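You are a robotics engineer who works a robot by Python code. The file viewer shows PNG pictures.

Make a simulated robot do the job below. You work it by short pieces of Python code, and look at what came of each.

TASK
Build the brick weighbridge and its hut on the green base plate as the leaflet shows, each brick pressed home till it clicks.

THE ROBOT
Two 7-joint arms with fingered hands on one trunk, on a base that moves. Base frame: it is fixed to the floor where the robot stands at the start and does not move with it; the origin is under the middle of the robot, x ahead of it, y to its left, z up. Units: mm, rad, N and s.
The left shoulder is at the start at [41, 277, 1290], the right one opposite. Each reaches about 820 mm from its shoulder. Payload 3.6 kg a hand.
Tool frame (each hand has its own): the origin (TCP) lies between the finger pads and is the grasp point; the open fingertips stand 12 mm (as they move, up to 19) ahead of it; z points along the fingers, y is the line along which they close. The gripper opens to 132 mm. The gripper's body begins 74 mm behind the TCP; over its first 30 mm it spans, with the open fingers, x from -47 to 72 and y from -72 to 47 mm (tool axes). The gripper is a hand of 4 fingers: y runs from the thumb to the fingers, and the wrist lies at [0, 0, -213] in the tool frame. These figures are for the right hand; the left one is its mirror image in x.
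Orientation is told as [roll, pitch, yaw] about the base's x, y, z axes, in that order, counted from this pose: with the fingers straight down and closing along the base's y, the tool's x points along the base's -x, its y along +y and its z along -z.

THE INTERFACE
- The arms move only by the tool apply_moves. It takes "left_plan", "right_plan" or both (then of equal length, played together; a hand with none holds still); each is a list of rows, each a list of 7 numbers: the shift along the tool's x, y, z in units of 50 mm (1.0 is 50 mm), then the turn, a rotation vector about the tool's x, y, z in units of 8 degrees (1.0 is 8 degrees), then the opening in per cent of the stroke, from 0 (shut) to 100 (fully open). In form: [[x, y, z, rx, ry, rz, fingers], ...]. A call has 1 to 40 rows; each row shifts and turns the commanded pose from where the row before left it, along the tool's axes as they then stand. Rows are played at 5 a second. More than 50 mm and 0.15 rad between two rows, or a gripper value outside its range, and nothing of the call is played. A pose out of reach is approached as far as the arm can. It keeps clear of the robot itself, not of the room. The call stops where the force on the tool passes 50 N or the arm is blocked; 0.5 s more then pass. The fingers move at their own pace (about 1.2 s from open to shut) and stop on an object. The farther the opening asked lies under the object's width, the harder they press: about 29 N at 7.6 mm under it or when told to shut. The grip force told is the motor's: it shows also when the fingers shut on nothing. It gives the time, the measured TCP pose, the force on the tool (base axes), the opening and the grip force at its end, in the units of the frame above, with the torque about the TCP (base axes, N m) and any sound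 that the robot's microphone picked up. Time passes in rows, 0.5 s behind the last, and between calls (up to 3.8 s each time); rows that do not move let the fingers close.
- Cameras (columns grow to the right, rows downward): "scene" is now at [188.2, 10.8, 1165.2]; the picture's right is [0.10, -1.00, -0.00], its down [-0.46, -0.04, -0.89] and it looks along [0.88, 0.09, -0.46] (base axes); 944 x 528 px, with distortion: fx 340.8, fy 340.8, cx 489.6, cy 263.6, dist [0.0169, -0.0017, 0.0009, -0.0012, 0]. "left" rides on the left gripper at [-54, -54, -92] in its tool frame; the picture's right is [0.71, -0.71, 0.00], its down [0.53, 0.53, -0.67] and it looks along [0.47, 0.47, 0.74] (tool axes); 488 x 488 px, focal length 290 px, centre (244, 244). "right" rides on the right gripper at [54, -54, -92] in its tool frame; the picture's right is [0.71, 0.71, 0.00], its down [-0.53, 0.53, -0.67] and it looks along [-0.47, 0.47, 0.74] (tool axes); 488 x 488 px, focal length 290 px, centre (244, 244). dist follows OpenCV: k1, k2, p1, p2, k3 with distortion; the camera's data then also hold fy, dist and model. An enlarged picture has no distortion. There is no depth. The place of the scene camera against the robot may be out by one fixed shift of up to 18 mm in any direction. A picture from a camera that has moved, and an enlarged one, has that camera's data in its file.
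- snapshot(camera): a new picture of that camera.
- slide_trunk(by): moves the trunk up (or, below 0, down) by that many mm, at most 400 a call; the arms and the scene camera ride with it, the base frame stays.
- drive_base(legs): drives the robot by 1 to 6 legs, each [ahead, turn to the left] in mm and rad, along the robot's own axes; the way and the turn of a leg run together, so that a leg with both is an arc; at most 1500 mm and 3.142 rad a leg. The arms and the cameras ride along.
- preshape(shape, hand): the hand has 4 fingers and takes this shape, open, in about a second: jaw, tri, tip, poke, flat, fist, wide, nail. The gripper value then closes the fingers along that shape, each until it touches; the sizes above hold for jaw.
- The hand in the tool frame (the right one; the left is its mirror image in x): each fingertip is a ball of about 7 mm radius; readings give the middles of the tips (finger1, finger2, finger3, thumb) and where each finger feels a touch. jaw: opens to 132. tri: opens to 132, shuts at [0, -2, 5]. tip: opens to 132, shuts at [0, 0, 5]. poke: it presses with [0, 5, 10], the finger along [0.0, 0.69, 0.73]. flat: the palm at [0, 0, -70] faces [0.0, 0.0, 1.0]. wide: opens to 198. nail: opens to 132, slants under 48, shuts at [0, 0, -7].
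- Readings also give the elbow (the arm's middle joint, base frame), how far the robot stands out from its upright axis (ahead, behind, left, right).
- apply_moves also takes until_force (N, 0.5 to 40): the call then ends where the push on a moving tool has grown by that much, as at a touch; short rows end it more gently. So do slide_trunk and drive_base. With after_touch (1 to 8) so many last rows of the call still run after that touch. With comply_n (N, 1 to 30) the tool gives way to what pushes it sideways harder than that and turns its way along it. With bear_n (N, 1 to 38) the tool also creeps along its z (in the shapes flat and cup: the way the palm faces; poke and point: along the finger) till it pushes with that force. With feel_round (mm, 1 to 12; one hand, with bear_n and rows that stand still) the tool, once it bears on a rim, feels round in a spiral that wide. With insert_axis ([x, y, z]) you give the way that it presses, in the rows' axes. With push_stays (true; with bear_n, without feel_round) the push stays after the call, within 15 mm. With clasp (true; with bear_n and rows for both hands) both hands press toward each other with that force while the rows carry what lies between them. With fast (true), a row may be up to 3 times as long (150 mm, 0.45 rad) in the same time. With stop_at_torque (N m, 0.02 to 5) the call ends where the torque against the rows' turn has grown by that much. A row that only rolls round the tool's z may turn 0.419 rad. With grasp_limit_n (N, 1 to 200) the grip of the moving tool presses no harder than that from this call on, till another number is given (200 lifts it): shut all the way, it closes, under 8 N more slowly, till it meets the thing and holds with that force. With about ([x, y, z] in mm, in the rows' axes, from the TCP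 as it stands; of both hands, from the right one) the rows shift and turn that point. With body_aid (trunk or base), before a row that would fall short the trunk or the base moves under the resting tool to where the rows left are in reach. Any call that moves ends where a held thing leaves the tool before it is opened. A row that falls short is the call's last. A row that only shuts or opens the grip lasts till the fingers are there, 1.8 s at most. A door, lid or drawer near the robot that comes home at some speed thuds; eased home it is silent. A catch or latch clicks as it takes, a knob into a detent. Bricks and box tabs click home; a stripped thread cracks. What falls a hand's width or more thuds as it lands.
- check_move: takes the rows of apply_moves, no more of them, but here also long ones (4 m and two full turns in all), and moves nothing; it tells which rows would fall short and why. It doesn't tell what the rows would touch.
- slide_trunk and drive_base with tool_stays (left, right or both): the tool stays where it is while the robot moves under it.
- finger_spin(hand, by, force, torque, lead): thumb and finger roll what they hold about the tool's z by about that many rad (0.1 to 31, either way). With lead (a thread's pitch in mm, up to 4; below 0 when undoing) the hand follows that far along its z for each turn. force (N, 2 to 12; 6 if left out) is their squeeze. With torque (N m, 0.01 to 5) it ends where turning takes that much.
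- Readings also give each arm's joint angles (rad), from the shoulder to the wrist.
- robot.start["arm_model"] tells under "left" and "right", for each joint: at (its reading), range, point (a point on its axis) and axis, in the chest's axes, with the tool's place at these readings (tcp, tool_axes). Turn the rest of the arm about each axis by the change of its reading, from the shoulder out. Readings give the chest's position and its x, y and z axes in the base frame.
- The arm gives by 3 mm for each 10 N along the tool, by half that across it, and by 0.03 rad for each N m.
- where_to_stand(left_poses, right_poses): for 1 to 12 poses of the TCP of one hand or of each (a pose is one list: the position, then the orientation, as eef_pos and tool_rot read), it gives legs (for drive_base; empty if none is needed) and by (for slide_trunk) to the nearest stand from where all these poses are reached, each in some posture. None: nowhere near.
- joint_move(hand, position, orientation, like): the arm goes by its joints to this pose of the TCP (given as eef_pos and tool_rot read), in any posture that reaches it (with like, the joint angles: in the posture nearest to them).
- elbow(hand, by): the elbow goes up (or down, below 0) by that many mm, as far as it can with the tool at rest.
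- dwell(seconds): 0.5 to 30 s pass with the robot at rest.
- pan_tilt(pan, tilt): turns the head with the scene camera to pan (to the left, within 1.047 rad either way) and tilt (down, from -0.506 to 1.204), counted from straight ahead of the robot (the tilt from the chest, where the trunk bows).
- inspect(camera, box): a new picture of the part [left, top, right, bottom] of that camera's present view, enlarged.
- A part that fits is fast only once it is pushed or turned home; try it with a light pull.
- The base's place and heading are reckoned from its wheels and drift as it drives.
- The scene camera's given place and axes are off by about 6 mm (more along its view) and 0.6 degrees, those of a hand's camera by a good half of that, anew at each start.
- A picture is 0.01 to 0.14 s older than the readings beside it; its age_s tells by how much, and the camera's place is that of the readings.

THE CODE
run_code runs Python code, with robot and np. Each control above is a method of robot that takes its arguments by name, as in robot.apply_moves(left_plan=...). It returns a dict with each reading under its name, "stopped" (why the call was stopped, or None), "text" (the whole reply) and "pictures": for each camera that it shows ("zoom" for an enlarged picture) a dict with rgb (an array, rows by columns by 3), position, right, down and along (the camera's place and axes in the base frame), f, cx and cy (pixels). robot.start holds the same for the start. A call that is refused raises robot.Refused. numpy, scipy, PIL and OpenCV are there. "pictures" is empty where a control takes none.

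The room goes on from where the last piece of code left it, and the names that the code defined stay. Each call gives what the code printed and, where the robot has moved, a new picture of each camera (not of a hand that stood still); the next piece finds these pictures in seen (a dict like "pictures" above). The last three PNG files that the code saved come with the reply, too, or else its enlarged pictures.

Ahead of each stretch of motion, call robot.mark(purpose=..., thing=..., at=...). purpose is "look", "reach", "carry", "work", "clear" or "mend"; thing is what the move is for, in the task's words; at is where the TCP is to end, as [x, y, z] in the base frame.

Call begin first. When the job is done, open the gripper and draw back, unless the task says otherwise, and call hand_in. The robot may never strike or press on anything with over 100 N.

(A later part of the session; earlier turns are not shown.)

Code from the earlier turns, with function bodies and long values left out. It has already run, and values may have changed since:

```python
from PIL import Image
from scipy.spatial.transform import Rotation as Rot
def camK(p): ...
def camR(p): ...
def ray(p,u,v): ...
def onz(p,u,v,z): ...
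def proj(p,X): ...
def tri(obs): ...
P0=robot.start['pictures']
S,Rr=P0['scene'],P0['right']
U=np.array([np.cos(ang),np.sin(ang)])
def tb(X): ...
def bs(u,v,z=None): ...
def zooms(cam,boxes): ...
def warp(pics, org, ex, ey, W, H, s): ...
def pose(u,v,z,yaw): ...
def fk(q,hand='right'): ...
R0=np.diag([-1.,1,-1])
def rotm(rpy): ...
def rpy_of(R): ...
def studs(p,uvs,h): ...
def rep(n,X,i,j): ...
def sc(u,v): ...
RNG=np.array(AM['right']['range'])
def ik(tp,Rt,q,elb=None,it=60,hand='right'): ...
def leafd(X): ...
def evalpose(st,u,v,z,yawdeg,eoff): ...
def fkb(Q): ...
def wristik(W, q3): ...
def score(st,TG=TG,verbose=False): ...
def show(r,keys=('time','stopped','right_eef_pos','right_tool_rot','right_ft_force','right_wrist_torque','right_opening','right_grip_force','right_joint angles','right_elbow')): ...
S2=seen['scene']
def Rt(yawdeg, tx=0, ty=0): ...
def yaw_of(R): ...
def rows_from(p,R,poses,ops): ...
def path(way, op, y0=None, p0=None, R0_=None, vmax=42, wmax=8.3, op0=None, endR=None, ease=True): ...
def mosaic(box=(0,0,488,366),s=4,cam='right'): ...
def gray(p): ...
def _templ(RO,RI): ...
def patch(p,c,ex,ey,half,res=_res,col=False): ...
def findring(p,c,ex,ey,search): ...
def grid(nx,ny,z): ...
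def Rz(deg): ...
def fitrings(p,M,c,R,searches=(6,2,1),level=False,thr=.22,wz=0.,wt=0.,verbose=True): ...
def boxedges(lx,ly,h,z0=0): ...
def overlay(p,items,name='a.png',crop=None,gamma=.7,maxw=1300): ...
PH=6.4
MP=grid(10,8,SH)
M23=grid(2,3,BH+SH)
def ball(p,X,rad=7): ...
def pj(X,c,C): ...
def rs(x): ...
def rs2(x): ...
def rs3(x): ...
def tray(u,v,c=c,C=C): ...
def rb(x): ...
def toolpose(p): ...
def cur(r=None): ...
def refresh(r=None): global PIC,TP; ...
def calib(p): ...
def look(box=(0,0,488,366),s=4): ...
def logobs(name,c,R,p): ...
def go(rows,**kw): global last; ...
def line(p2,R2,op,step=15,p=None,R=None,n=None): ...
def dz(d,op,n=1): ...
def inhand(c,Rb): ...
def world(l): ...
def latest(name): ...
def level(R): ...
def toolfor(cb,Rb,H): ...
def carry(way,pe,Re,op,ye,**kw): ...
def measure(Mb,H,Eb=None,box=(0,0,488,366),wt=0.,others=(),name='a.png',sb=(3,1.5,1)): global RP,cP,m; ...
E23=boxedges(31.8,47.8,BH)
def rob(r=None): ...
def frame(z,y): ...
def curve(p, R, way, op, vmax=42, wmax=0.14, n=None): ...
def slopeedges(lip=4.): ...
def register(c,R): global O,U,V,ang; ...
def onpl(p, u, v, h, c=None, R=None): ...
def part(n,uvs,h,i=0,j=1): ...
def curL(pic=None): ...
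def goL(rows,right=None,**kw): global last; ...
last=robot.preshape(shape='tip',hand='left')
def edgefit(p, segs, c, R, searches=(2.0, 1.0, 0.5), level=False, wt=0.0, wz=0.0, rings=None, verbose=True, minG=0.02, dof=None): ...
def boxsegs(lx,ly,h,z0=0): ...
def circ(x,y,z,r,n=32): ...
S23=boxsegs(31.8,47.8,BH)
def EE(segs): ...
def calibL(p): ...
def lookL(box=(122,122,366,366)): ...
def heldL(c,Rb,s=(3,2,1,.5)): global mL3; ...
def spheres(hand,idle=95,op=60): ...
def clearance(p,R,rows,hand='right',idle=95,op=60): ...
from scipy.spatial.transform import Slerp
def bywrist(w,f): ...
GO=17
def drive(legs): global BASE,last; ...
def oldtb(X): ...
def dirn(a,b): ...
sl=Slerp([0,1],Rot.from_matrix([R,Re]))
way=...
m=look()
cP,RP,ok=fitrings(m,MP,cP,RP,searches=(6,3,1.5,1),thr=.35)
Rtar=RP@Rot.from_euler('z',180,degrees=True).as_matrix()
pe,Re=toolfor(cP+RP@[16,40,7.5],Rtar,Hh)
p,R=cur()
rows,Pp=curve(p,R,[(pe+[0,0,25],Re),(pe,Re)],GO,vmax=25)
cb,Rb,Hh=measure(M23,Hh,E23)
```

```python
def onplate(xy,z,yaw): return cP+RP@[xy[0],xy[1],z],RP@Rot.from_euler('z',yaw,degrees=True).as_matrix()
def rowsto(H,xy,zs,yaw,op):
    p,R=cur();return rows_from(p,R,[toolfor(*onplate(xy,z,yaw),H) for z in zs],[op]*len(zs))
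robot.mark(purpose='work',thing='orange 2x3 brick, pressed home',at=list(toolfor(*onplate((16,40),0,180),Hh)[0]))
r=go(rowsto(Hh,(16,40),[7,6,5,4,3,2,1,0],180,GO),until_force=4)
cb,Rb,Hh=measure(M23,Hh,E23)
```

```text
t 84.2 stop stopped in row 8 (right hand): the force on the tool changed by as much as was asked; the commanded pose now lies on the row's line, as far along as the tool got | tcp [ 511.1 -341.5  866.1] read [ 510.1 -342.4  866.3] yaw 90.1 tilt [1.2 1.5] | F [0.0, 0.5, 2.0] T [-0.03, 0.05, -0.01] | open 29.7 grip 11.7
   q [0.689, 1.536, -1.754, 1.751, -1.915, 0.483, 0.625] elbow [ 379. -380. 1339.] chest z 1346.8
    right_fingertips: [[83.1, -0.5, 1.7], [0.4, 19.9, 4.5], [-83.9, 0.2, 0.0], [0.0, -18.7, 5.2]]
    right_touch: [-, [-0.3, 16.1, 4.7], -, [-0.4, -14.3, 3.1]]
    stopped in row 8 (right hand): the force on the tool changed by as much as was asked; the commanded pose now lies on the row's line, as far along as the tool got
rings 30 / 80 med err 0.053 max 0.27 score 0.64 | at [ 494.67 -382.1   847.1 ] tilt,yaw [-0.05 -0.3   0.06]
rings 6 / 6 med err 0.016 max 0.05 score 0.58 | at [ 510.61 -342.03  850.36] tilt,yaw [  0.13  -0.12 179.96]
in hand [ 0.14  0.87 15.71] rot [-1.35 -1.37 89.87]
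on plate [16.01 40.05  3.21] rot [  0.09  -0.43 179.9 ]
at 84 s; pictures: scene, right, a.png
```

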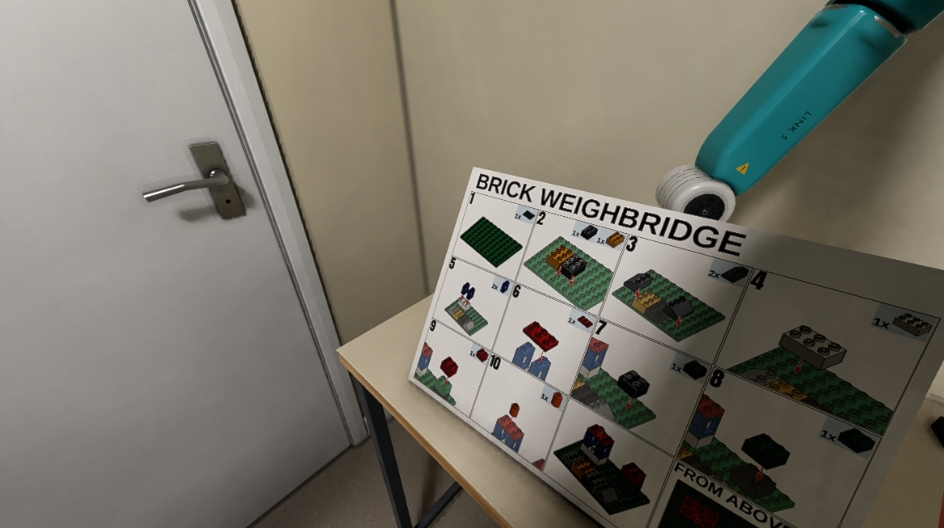

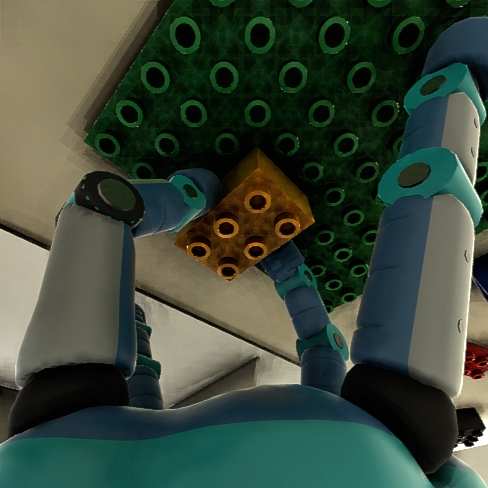

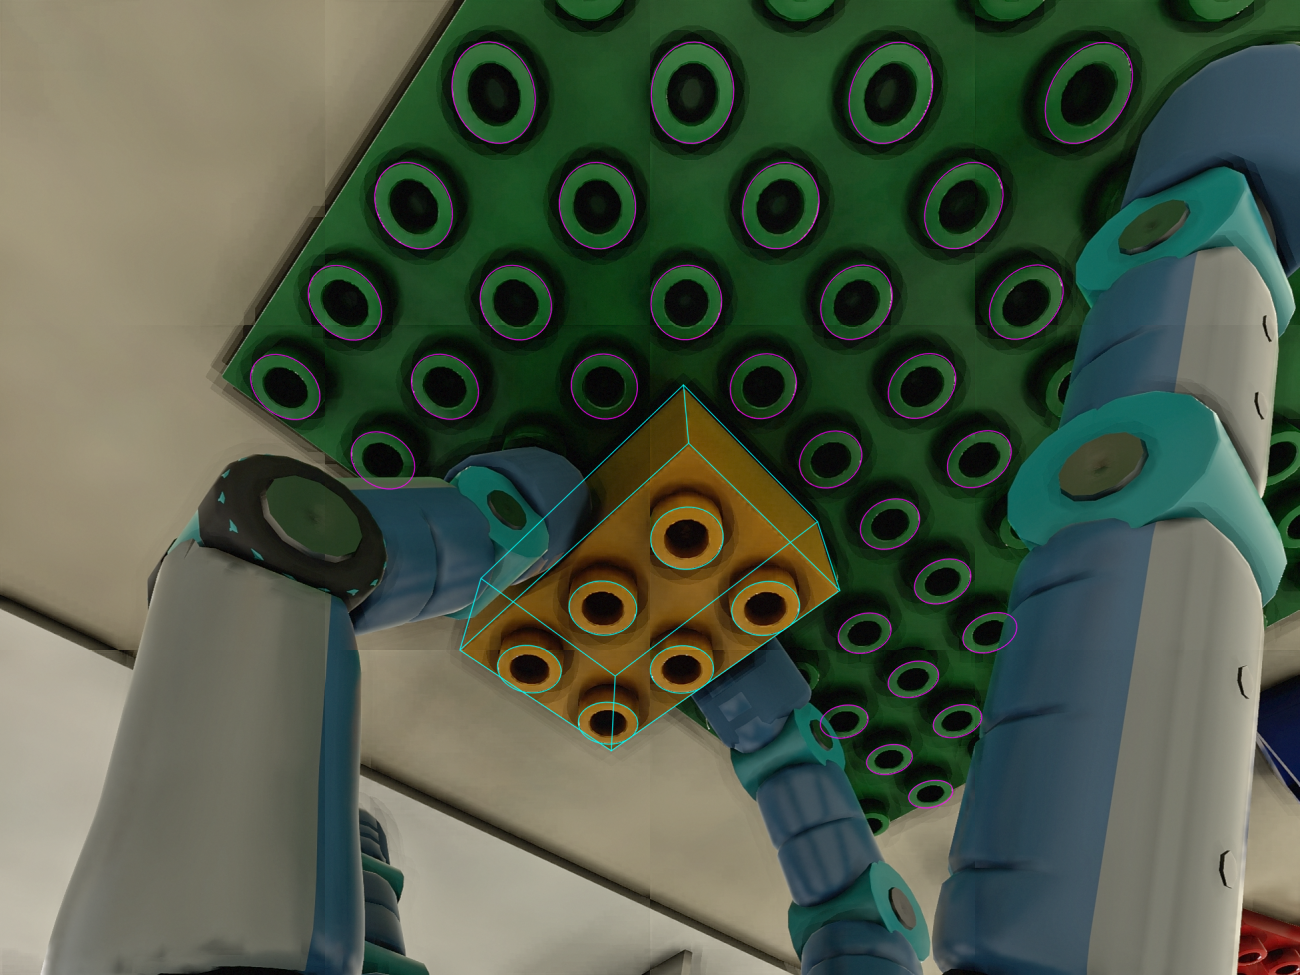

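```python
def down(d,op,n):
    p,R=cur();v=R.T@(-RP[:,2]);return [list(v*d/n/50)+[0,0,0,op]]*n
r=go(down(10,GO,10),until_force=18,grasp_limit_n=20)
cb,Rb,Hh=measure(M23,Hh,E23)
```

```text
t 86.5 stop None | tcp [ 511.4 -342.7  862.2] read [ 511.  -342.9  861.2] yaw 89.9 tilt [1.5 1.6] | F [-2.9, -0.5, 17.3] T [0.0, 0.04, -0.02] | open 31.2 grip 19.8
   q [0.681, 1.52, -1.752, 1.731, -1.916, 0.475, 0.625] elbow [ 382. -383. 1334.] chest z 1347.0
    right_fingertips: [[83.1, -0.5, 1.7], [0.4, 19.9, 4.5], [-83.9, 0.2, 0.0], [-0.2, -17.6, 3.1]]
    right_touch: [-, [0.0, 16.5, 4.5], -, [0.2, -15.4, 4.2]]
rings 29 / 80 med err 0.056 max 0.24 score 0.65 | at [ 494.43 -383.21  847.82] tilt,yaw [-0.14 -0.35 -0.09]
rings 6 / 6 med err 0.011 max 0.02 score 0.59 | at [ 510.47 -343.16  848.4 ] tilt,yaw [  0.73   1.16 179.84]
in hand [ 0.08  1.3  13.82] rot [-0.88 -0.33 89.89]
on plate [15.98 40.07  0.58] rot [  0.59   0.81 179.92]
at 87 s; pictures: scene, right, left, a.png
```

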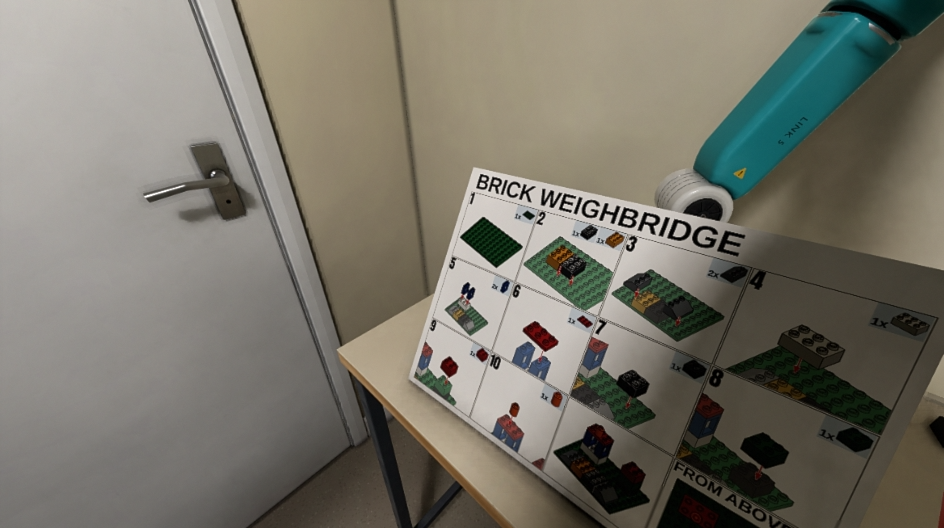

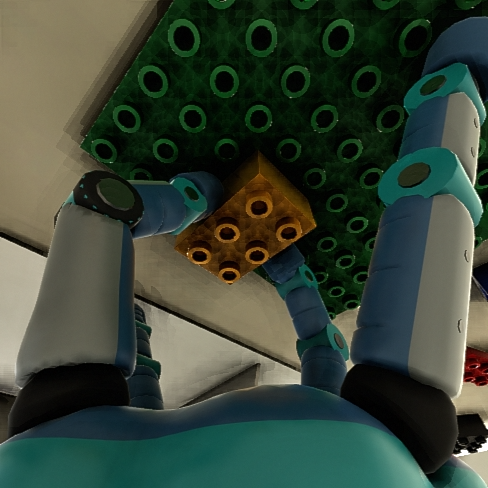

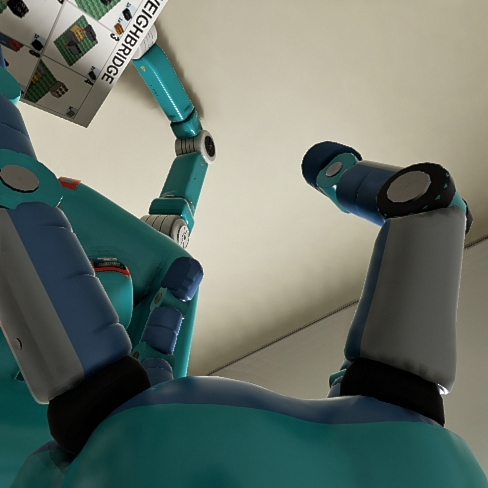

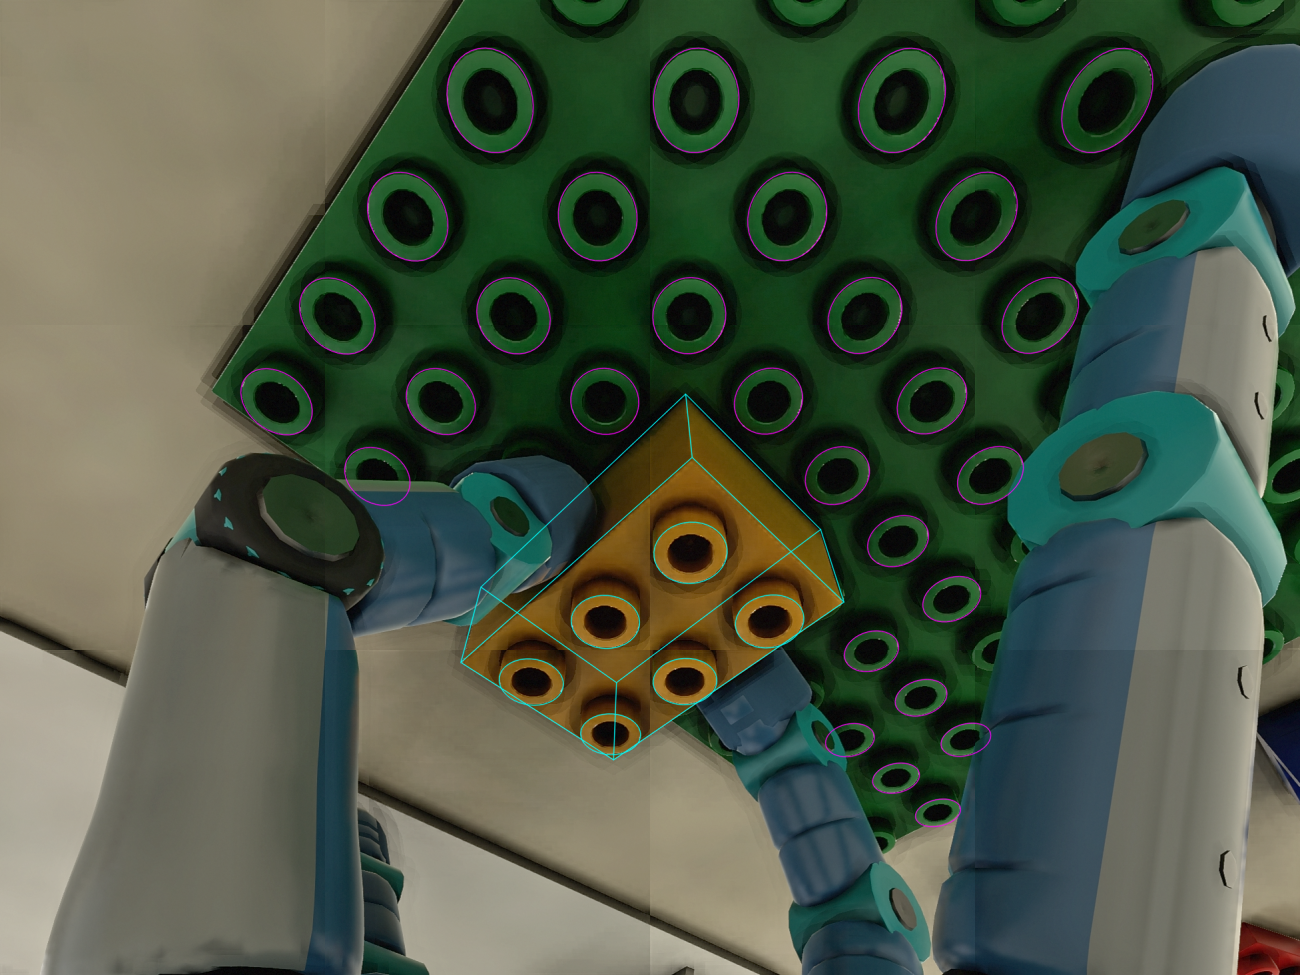

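```python
r=go(down(3,GO,3),until_force=12)
print(r['text'][-400:])
cb,Rb,Hh=measure(M23,Hh,E23)
```

```text
t 87.3 stop None | tcp [ 511.7 -342.8  861.9] read [ 511.3 -343.   860.9] yaw 89.9 tilt [1.5 1.7] | F [-2.1, -0.2, 22.4] T [0.0, 0.06, -0.06] | open 32.7 grip 19.9
   q [0.679, 1.518, -1.752, 1.728, -1.916, 0.473, 0.625] elbow [ 384. -381. 1334.] chest z 1347.0
    right_fingertips: [[83.1, -0.5, 1.7], [0.7, 20.0, 3.1], [-83.9, 0.2, 0.0], [-0.2, -17.6, 3.1]]
    right_touch: [-, [-0.1, 18.0, 4.9], -, [0.4, -14.5, 5.5]]
 0.625]
right_elbow: [860.9, -43.4, 1333.6]
right joints allow a turn about the tool's z of: [2.443, -4.189]
trunk travel left (down, up): [-624.0, 52.0]
robot x, y, heading: [508.7, 434.2, 0.446]
stands out: [483.0, 260.0, 605.0, 646.0]
chest position: [506.7, 436.3, 1347.0]
chest axes: [[0.9032, 0.4293, -0.0003], [-0.4293, 0.9032, -0.0015], [-0.0003, 0.0015, 1.0]]
head pan, tilt: [-0.848, 0.552]
rings 28 / 80 med err 0.057 max 0.21 score 0.65 | at [ 494.51 -383.26  847.7 ] tilt,yaw [-0.14 -0.33 -0.09]
rings 6 / 6 med err 0.013 max 0.03 score 0.61 | at [ 510.58 -343.25  848.33] tilt,yaw [  0.79   1.18 179.87]
in hand [ 0.11  1.5  13.51] rot [-0.86 -0.35 89.93]
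on plate [16.01 40.03  0.63] rot [  0.66   0.85 179.96]
at 87 s; pictures: scene, a.png
```

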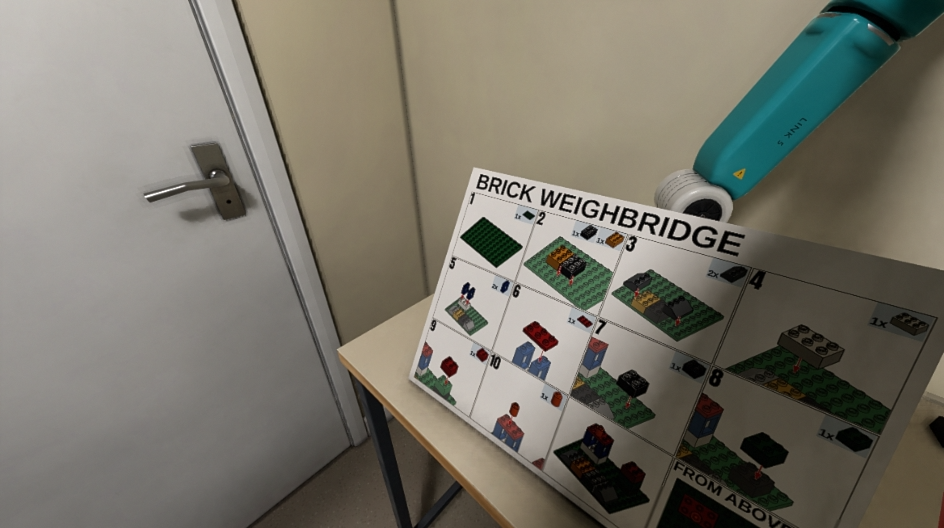

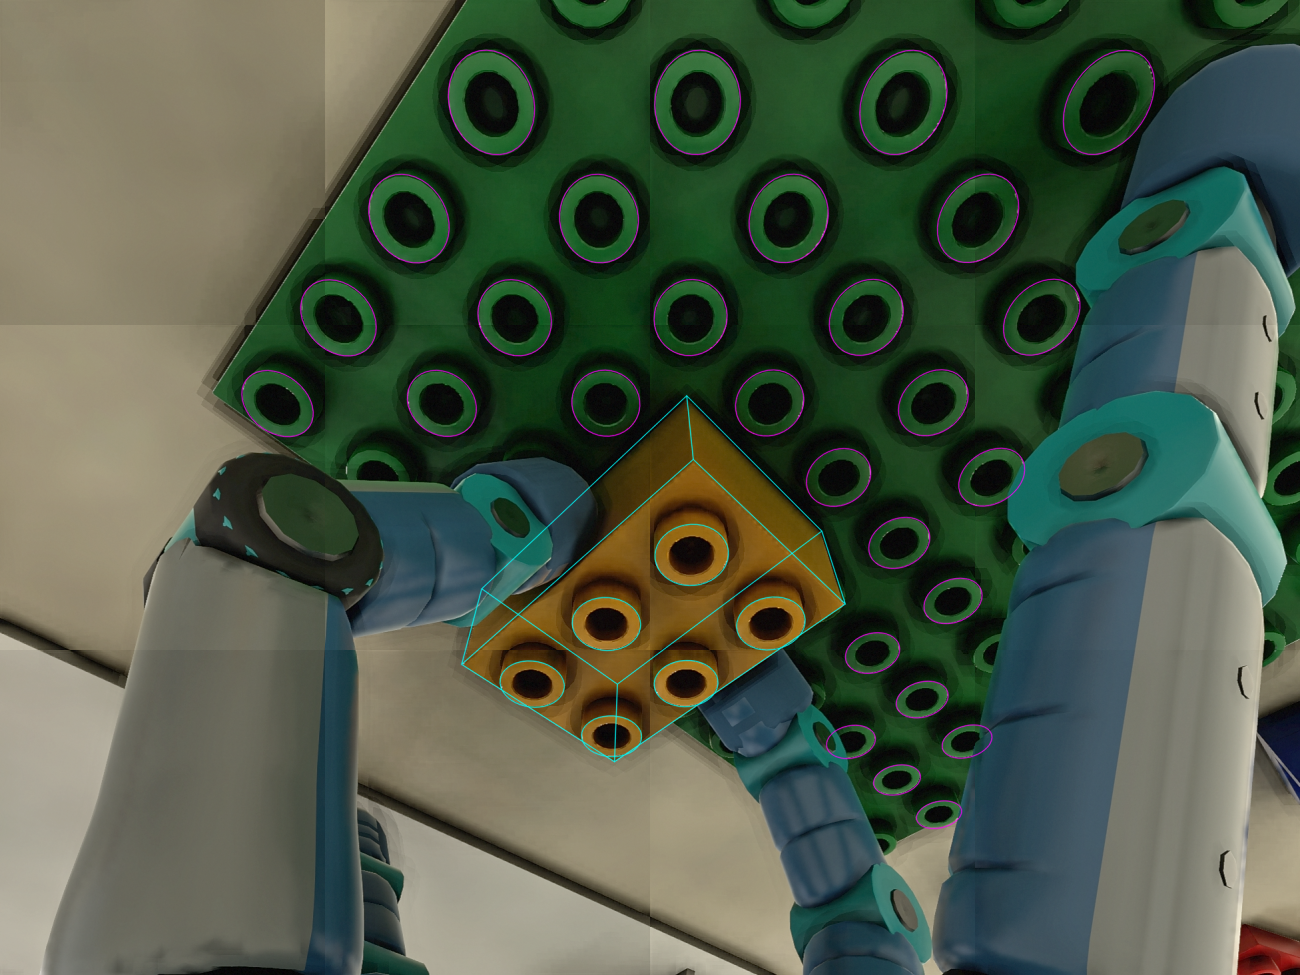

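```python
p,R=cur();rv=list(np.degrees(Rot.from_matrix(R.T@RP@Rot.from_euler('z',90,degrees=True).as_matrix()@R0).as_rotvec())/8);print(np.array(rv)*8)
up=lambda d,op,n=1: down(-d,op,n)
rows=up(6,30)+up(1,30)+up(13,30)+up(13,26)
rows+=[[0,0,0]+rv+[2]]+[[0,0,0,0,0,0,2]]
r=go(rows,grasp_limit_n=12)
m=look();cP,RP,ok=fitrings(m,MP,cP,RP,searches=(4,1.5,1),thr=.35)
def seated(M,xy,z,yaw,E=None,segs=None,thr=.35):
    c,R=onplate(xy,z,yaw)
    if segs is None: c,R,ok=fitrings(m,M,c,R,searches=(3,1.5,1),thr=thr,verbose=False,wt=0 if len(M)>3 else 1)
    else: c,R=edgefit(m,segs,c,R,searches=(1.5,.8,.4),rings=M,verbose=False);ok=np.ones(len(M),bool)
    print('  seat',xy,'rings',ok.sum(),'off',np.round(RP.T@(c-cP)-[xy[0],xy[1],z],2),'rot',np.round(Rot.from_matrix(onplate(xy,z,yaw)[1].T@R).as_euler('xyz',degrees=True),2));return (c,R,M,E,(0,255,255))
it=seated(M23,(16,40),0,180,E23);p,R=cur();print('tcp on plate',RP.T@(p-cP))
overlay(m,[it],crop='auto')
```

```text
[-1.2   -1.52   0.019]
t 88.8 stop stopped in row 6 (right hand): the held thing left the tool; the commanded pose is now the measured one | tcp [ 511.5 -342.4  883.2] read [ 510.4 -341.8  883.7] yaw 90.1 tilt [1.2 1.3] | F [0.7, -0.4, 0.4] T [-0.01, -0.04, -0.02] | open 18.3 grip 0.1
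   q [0.707, 1.587, -1.74, 1.803, -1.89, 0.511, 0.602] elbow [ 376. -383. 1353.] chest z 1345.7
    right_fingertips: [[93.3, -0.4, -7.0], [0.1, 14.6, 5.1], [-94.7, 0.3, -9.3], [-0.5, -15.5, 5.3]]
    stopped in row 6 (right hand): the held thing left the tool; the commanded pose is now the measured one
rings 46 / 80 med err 0.042 max 0.17 score 0.66 | at [ 495.47 -382.66  846.9 ] tilt,yaw [-0.11 -0.28 -0.26]
  seat (16, 40) rings 4 off [ 0.46 -0.29  1.24] rot [ 0.59  1.15 -0.07]
tcp on plate [16.005 40.224 36.318]
at 89 s; pictures: scene, right, left, a.png
```

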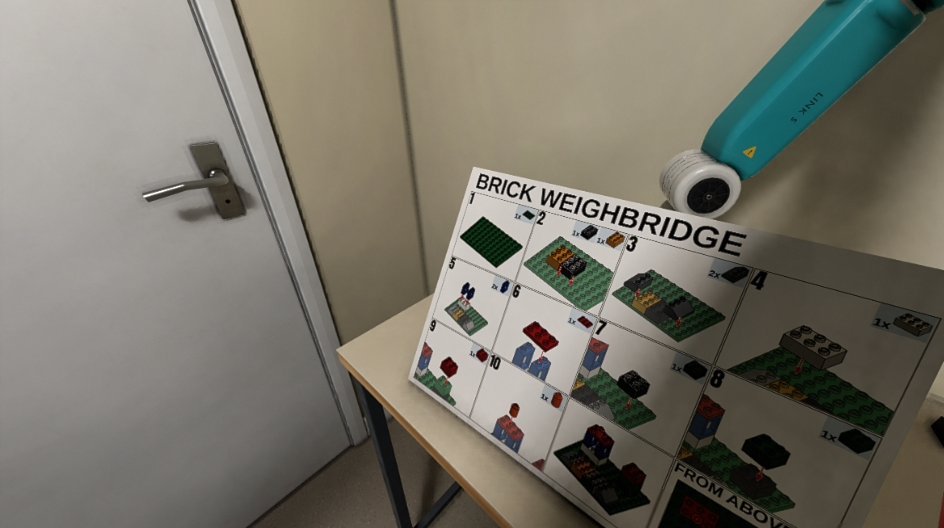

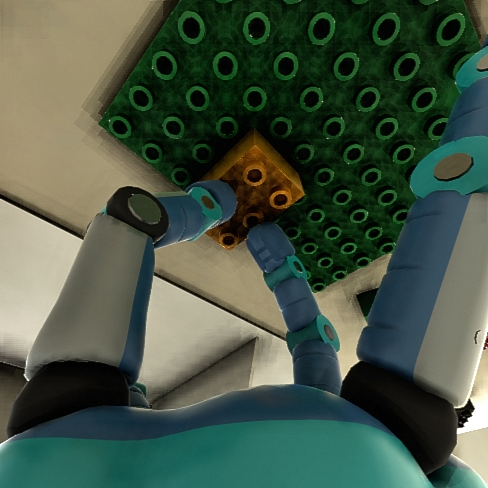

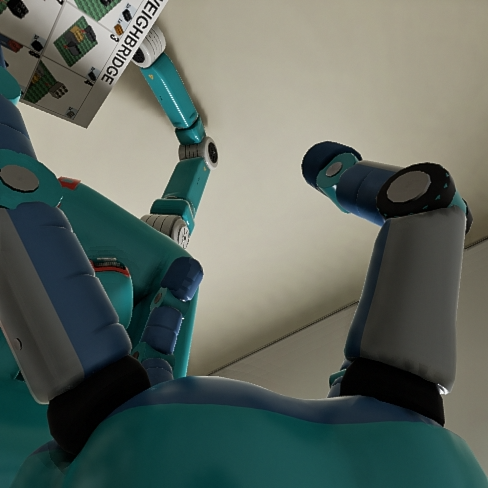

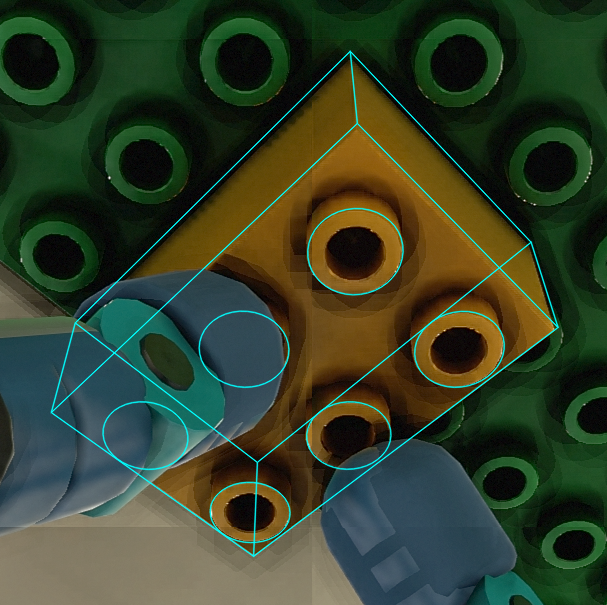

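```python
def Rtool(yaw): return RP@Rot.from_euler('z',yaw,degrees=True).as_matrix()@R0
r=go(line(cP+RP@[16,40,38.5],Rtool(90),12,n=1)+[[0,0,0,0,0,0,2]]*2+down(18,2,12),until_force=30)
def check(*seats,name='a.png'):
    global m,cP,RP
    m=look();cP,RP,ok=fitrings(m,MP,cP,RP,searches=(4,1.5,1),thr=.35);logobs('plate',cP,RP,m)
    its=[seated(*s) for s in seats];p,R=cur();print('  tcp on plate',np.round(RP.T@(p-cP),1))
    overlay(m,its,name,crop='auto' if its else None)
check((M23,(16,40),0,180,E23,S23))
```

```text
t 93.4 stop stopped in row 15 (right hand): the force on the tool changed by as much as was asked; the commanded pose now lies on the row's line, as far along as the tool got | tcp [ 511.9 -344.9  884.7] read [ 511.1 -345.7  883.2] yaw 89.4 tilt [0.3 0.4] | F [-0.5, -1.0, 9.7] T [-0.03, 0.08, -0.01] | open 1.1 grip 0.1
   q [0.709, 1.578, -1.735, 1.768, -1.789, 0.517, 0.513] elbow [ 376. -385. 1351.] chest z 1346.6
    right_fingertips: [[96.1, -0.5, -9.0], [-0.1, 9.0, 5.5], [-91.4, -0.6, -6.3], [-0.4, -16.0, 8.3]]
    right_touch: [-, [-1.7, 7.9, 13.6], -, -]
    heard: click
    stopped in row 15 (right hand): the force on the tool changed by as much as was asked; the commanded pose now lies on the row's line, as far along as the tool got
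rings 48 / 80 med err 0.036 max 0.21 score 0.67 | at [ 495.49 -383.58  847.92] tilt,yaw [-0.14 -0.41 -0.51]
  seat (16, 40) rings 6 off [-0.68  0.66 -0.96] rot [-0.81 -0.2  -0.11]
  tcp on plate [16.4 38.8 36.7]
at 93 s; pictures: scene, right, left, a.png
```

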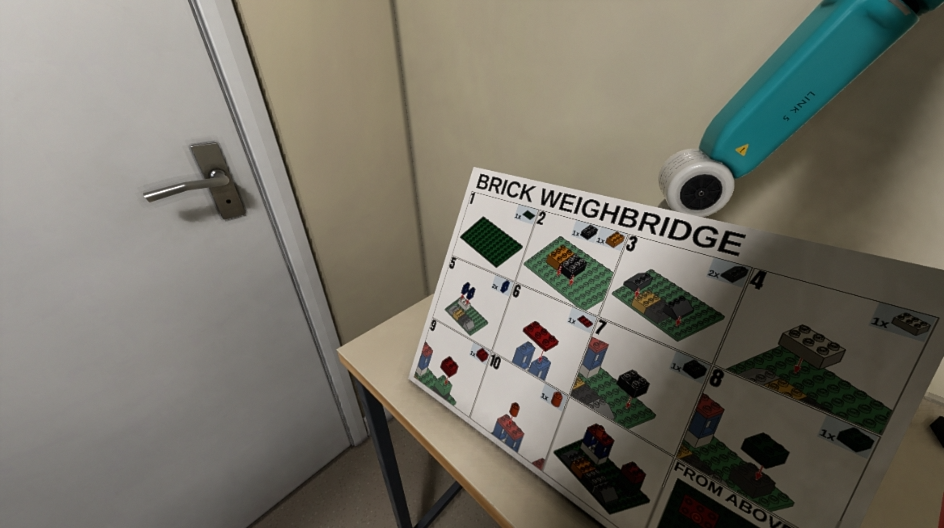

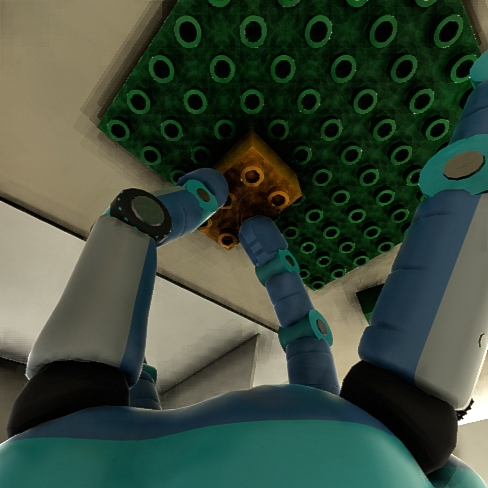

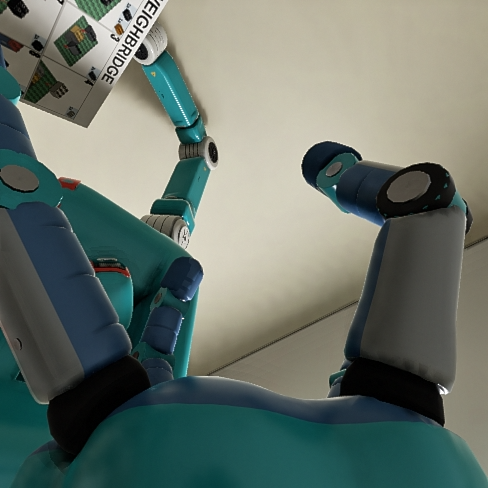

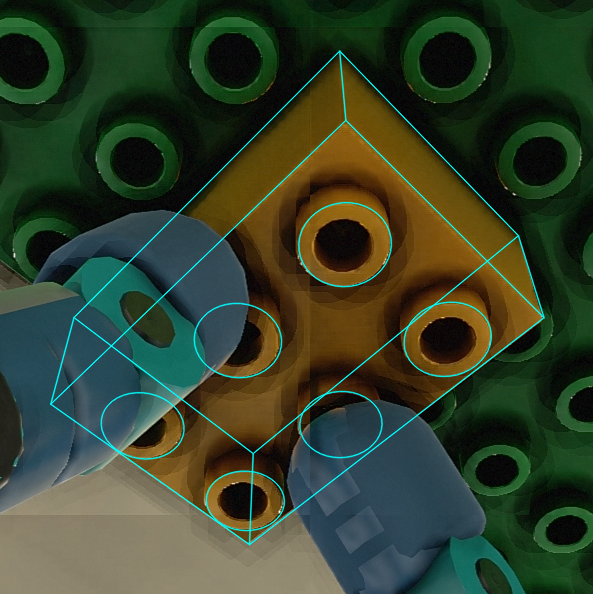

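```python
def simarm(rows,p=None,R=None,q=None,du=0,verbose=True):
    if p is None: p,R=cur()
    q=np.array(last['right_joint angles'] if q is None else q,float);c=np.array(last['chest position'])+np.r_[U*du,0];Rc=np.array(last['chest axes']).T
    if du: q,e=ik(Rc.T@(p-c),Rc.T@R,q)
    out=[]
    for w in rows:
        p=p+R@np.array(w[:3])*50;R=R@Rot.from_rotvec(np.radians(np.array(w[3:6])*8)).as_matrix()
        q,e=ik(Rc.T@(p-c),Rc.T@R,q,it=12)
        Pw=np.array([tb(x) for x in fk(q)[2]@Rc.T+c])
        seg=np.vstack([np.linspace(Pw[1],Pw[3],8),np.linspace(Pw[3],Pw[5],8)[:-1]])
        out.append([e,leafd(seg).min()-50,Pw[3,1]+484-55,abs(q[5]),np.minimum(q-RNG[:,0],RNG[:,1]-q).min()])
    out=np.array(out)
    if verbose: print('sim: err',round(out[:,0].max(),1),'arm-leaflet',round(out[:,1].min()),'elbow-wall',round(out[:,2].min()),'min|q6|',round(out[:,3].min(),2),'margin',round(out[:,4].min(),2),'end q',np.round(q,2),'elbow',np.round(Pw[3]))
    return q,p,R
def plan(way,op,idle=96,check=True,**kw):
    rows,C=path(way,op,**kw);p,R=cur();print(len(rows),'rows;',end=' ');clearance(p,R,rows,'right',idle,max(op*1.32,32));simarm(rows)
    if check: print(robot.check_move(right_plan=rows)['text'].split('\n')[0])
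    return rows
wayB=[[510,-345,925,90],[330,-340,945,72],[165,-315,925,58],[148,-311,892,57]]
rows=plan(wayB,50)
for du in (-100,-160): simarm(rows,du=du)
for nm,w in dict(slopeN=[[500,-345,930,90],[250,-320,950,80],[203,-160,930,78],[201,-140,858,78]],win1=[[500,-345,930,90],[240,-330,950,130],[230,-200,950,170],[266,-175,875,176]],black22=[[500,-345,930,90],[300,-370,950,160],[180,-427,858,195]]).items():
    rr,_=path(w,50);print(nm)
    for du in (0,-100,-160): simarm(rr,du=du)
```

```text
12 rows; clear of leaflet 76 (row 6 ) of wall 33 (row 0 )
sim: err 251.6 arm-leaflet 96 elbow-wall 37 min|q6| 0.26 margin 0.0 end q [-0.33  1.74 -1.67  2.31 -2.86  0.68  2.61] elbow [ 257. -392. 1377.]
every row is in reach
sim: err 113.1 arm-leaflet 92 elbow-wall 38 min|q6| 0.31 margin 0.0 end q [-0.65  1.74 -0.96  2.16 -2.86  0.4   2.14] elbow [ 151. -391. 1384.]
sim: err 21.4 arm-leaflet 88 elbow-wall 37 min|q6| 0.36 margin 0.0 end q [ 0.01  1.77 -1.51  2.16 -2.86  0.39  2.02] elbow [ 132. -392. 1382.]
slopeN
sim: err 391.3 arm-leaflet 96 elbow-wall 44 min|q6| 0.27 margin 0.0 end q [ 1.61  2.57 -2.57  2.51 -2.86  0.79  1.2 ] elbow [ 121. -327. 1413.]
sim: err 54.6 arm-leaflet 74 elbow-wall 35 min|q6| 0.38 margin 0.0 end q [-0.34  1.25 -1.08  2.35 -2.86  1.08  1.48] elbow [ 127. -368. 1234.]
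sim: err 8.4 arm-leaflet 65 elbow-wall 41 min|q6| 0.48 margin 0.0 end q [ 0.41  1.3  -1.75  2.32 -2.86  1.    1.84] elbow [ 208. -366. 1251.]
win1
sim: err 200.8 arm-leaflet 3 elbow-wall 41 min|q6| 0.23 margin 0.0 end q [-0.03  1.46 -1.6   2.42 -2.86  0.97  0.13] elbow [ 284. -388. 1286.]
sim: err 24.5 arm-leaflet 5 elbow-wall 38 min|q6| 0.32 margin 0.0 end q [ 0.41  1.44 -1.73  2.34 -2.85  0.89  0.06] elbow [ 255. -381. 1291.]
sim: err 0.0 arm-leaflet 8 elbow-wall 42 min|q6| 0.44 margin 0.03 end q [ 0.67  1.4  -1.84  2.25 -2.64  0.83  0.  ] elbow [ 239. -369. 1301.]
black22
sim: err 330.1 arm-leaflet 96 elbow-wall 44 min|q6| 0.01 margin 0.0 end q [ 1.44  2.29 -2.57  1.86 -2.84 -0.04 -0.98] elbow [ 194. -359. 1442.]
sim: err 0.0 arm-leaflet 92 elbow-wall 35 min|q6| 0.01 margin 0.28 end q [-0.1   1.69 -1.49  1.68 -2.59 -0.02 -0.81] elbow [ 182. -394. 1358.]
sim: err 0.0 arm-leaflet 88 elbow-wall 37 min|q6| 0.08 margin 0.56 end q [ 0.29  1.68 -1.78  1.66 -1.23  0.08 -2.08] elbow [ 155. -392. 1357.]
at 93 s; pictures: scene
```

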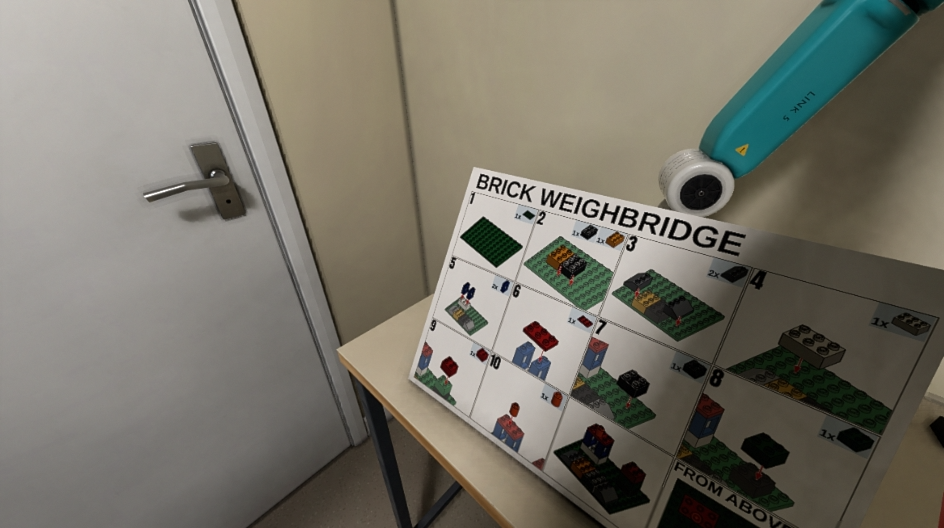

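```python
Lc=dict(P0['left']);Lc['position']=np.array([569,115.5,1281.])
for z in (100,150,200,250,300): print(z,[np.round(onz(Lc,*uv,z)[:2]) for uv in [(307,67),(367,10),(287,90),(355,175)]])
# table leg at the near front corner, in the start picture of the right camera
print('leg foot',oldtb(onz(Rr,277,87,0)),oldtb(onz(Rr,285,87,0)),' far leg',oldtb(onz(S2,354,467,0)),oldtb(onz(S2,362,464,0)))
Image.fromarray(P0['right']['rgb'][60:240,250:370]).resize((720,1080),Image.LANCZOS).save('a.png')
```

```text
100 [array([254., 113.]), array([ 246., -117.]), array([246., 210.]), array([-243.,  217.])]
150 [array([267., 113.]), array([ 259., -107.]), array([260., 206.]), array([-209.,  212.])]
200 [array([280., 113.]), array([273., -97.]), array([274., 202.]), array([-174.,  208.])]
250 [array([294., 113.]), array([287., -87.]), array([287., 198.]), array([-140.,  204.])]
300 [array([307., 113.]), array([300., -77.]), array([301., 194.]), array([-106.,  200.])]
leg foot [ 11.269 -53.034] [  0.783 -24.51 ]  far leg [824.418 -10.768] [812.309 -34.359]
at 93 s; pictures: a.png
```

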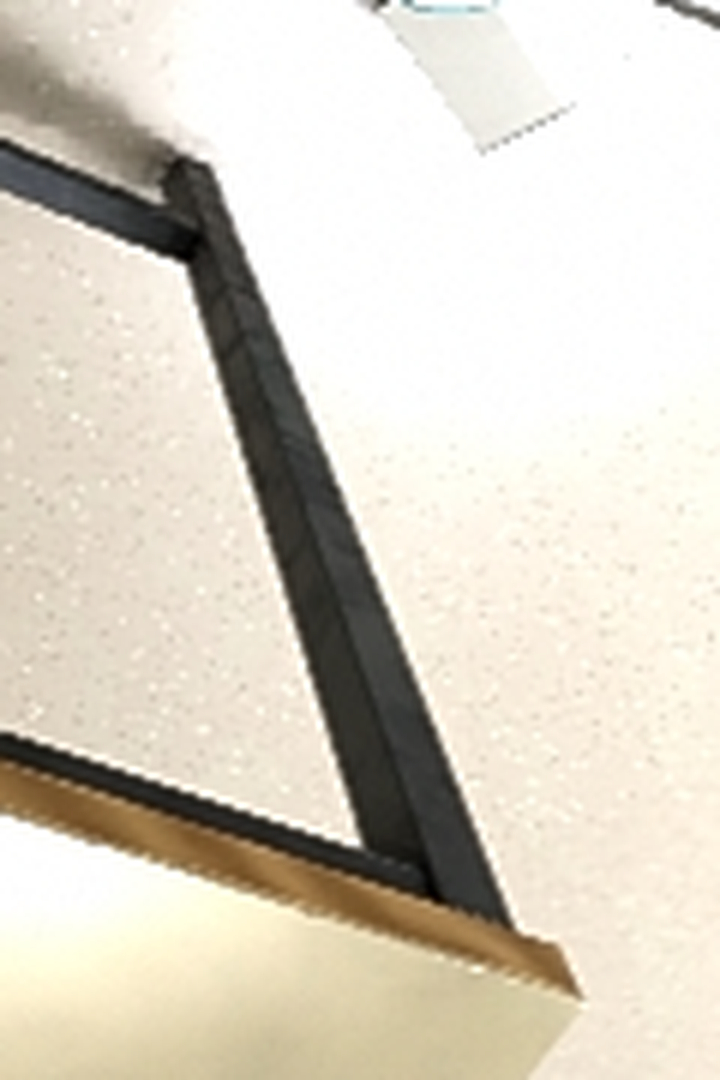

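```python
robot.mark(purpose='clear',thing='orange 2x3 brick',at=list(bs(485,-335,955)))
rows=plan([[511,-344,910,87],[485,-335,955,69]],48)
r=go(rows)
check((M23,(16,40),0,180,E23))
```

```text
4 rows; clear of leaflet 86 (row 3 ) of wall 34 (row 0 )
sim: err 0.0 arm-leaflet 96 elbow-wall 44 min|q6| 0.55 margin 0.49 end q [ 0.75  1.81 -1.71  2.02 -1.78  0.6   0.86] elbow [ 333. -385. 1409.]
every row is in reach
t 94.7 stop None | tcp [ 485.2 -333.1  950.6] read [ 483.  -333.4  950. ] yaw 68.9 tilt [-0.2 -0.1] | F [-0.2, 0.3, -0.1] T [0.06, 0.0, -0.01] | open 63.3 grip 0.0
   q [0.726, 1.803, -1.682, 2.021, -1.791, 0.599, 0.876] elbow [ 336. -386. 1407.] chest z 1346.8
    right_fingertips: [[96.1, -0.5, -9.0], [0.0, 39.5, 4.5], [-91.4, -0.6, -6.3], [-0.4, -37.5, 5.1]]
rings 45 / 80 med err 0.033 max 0.14 score 0.67 | at [ 495.51 -382.25  847.7 ] tilt,yaw [-0.2  -0.4  -0.47]
  seat (16, 40) rings 6 off [ 0.03  0.12 -0.25] rot [-0.03 -0.02  0.02]
  tcp on plate [-10.   48.7 103.2]
at 95 s; pictures: scene, right, left, a.png
```

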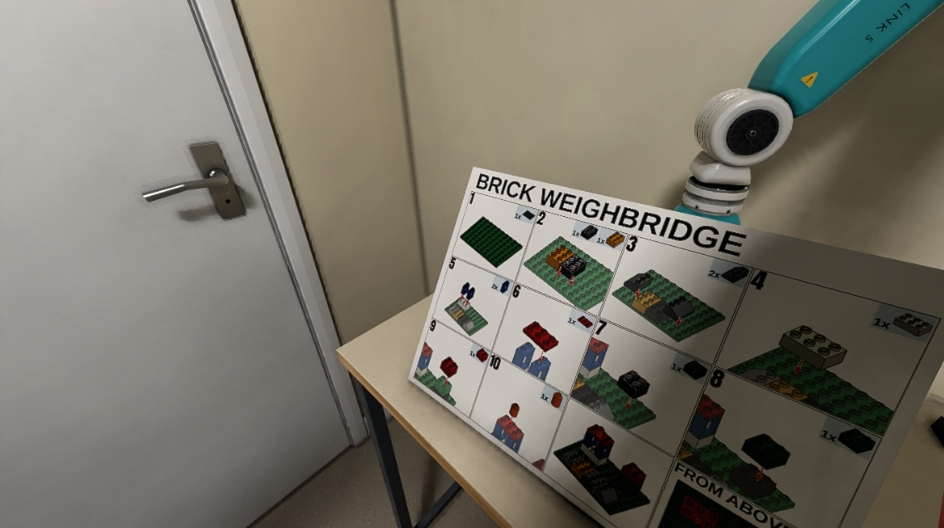

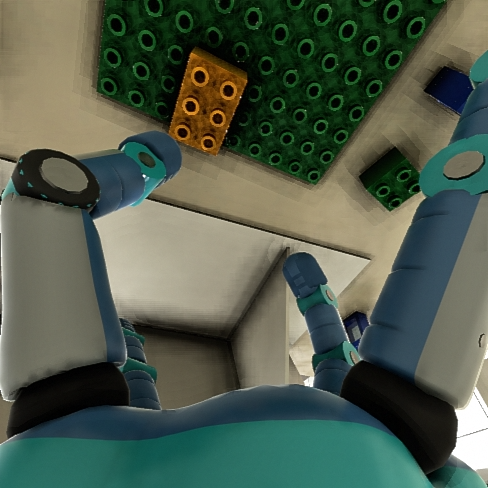

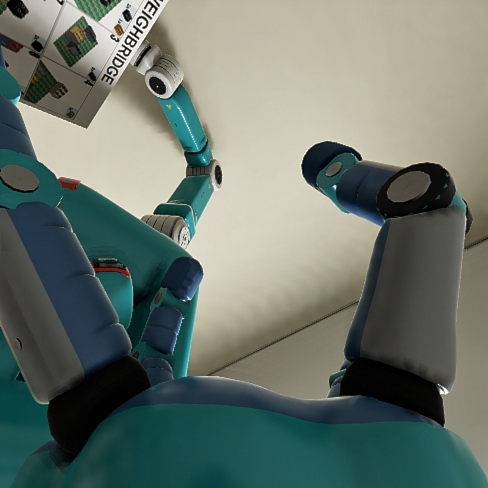

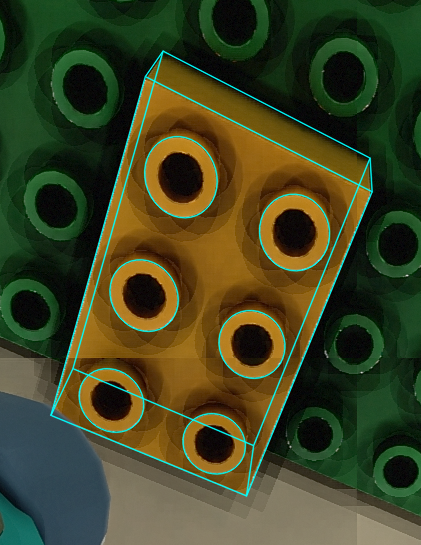

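```python
register(cP,RP)
robot.mark(purpose='reach',thing='black 2x3 brick',at=list(bs(148,-311,857)))
drive([[0,-0.21]])
m=look();overlay(m,[(cP,RP,MP,boxedges(160,128,PH,-PH),(255,0,255))],maxw=900)
```

```text
map moved by [0.5 0.8] -0.47 robot at [249. 195.] 2.2
t 96.3 stop None robot at [246. 202.] -9.7 tcp [ 369. -363.  950.] open 63.2 0.0 elbow [ 212. -386. 1406.]
at 96 s; pictures: scene, right, left, a.png
```

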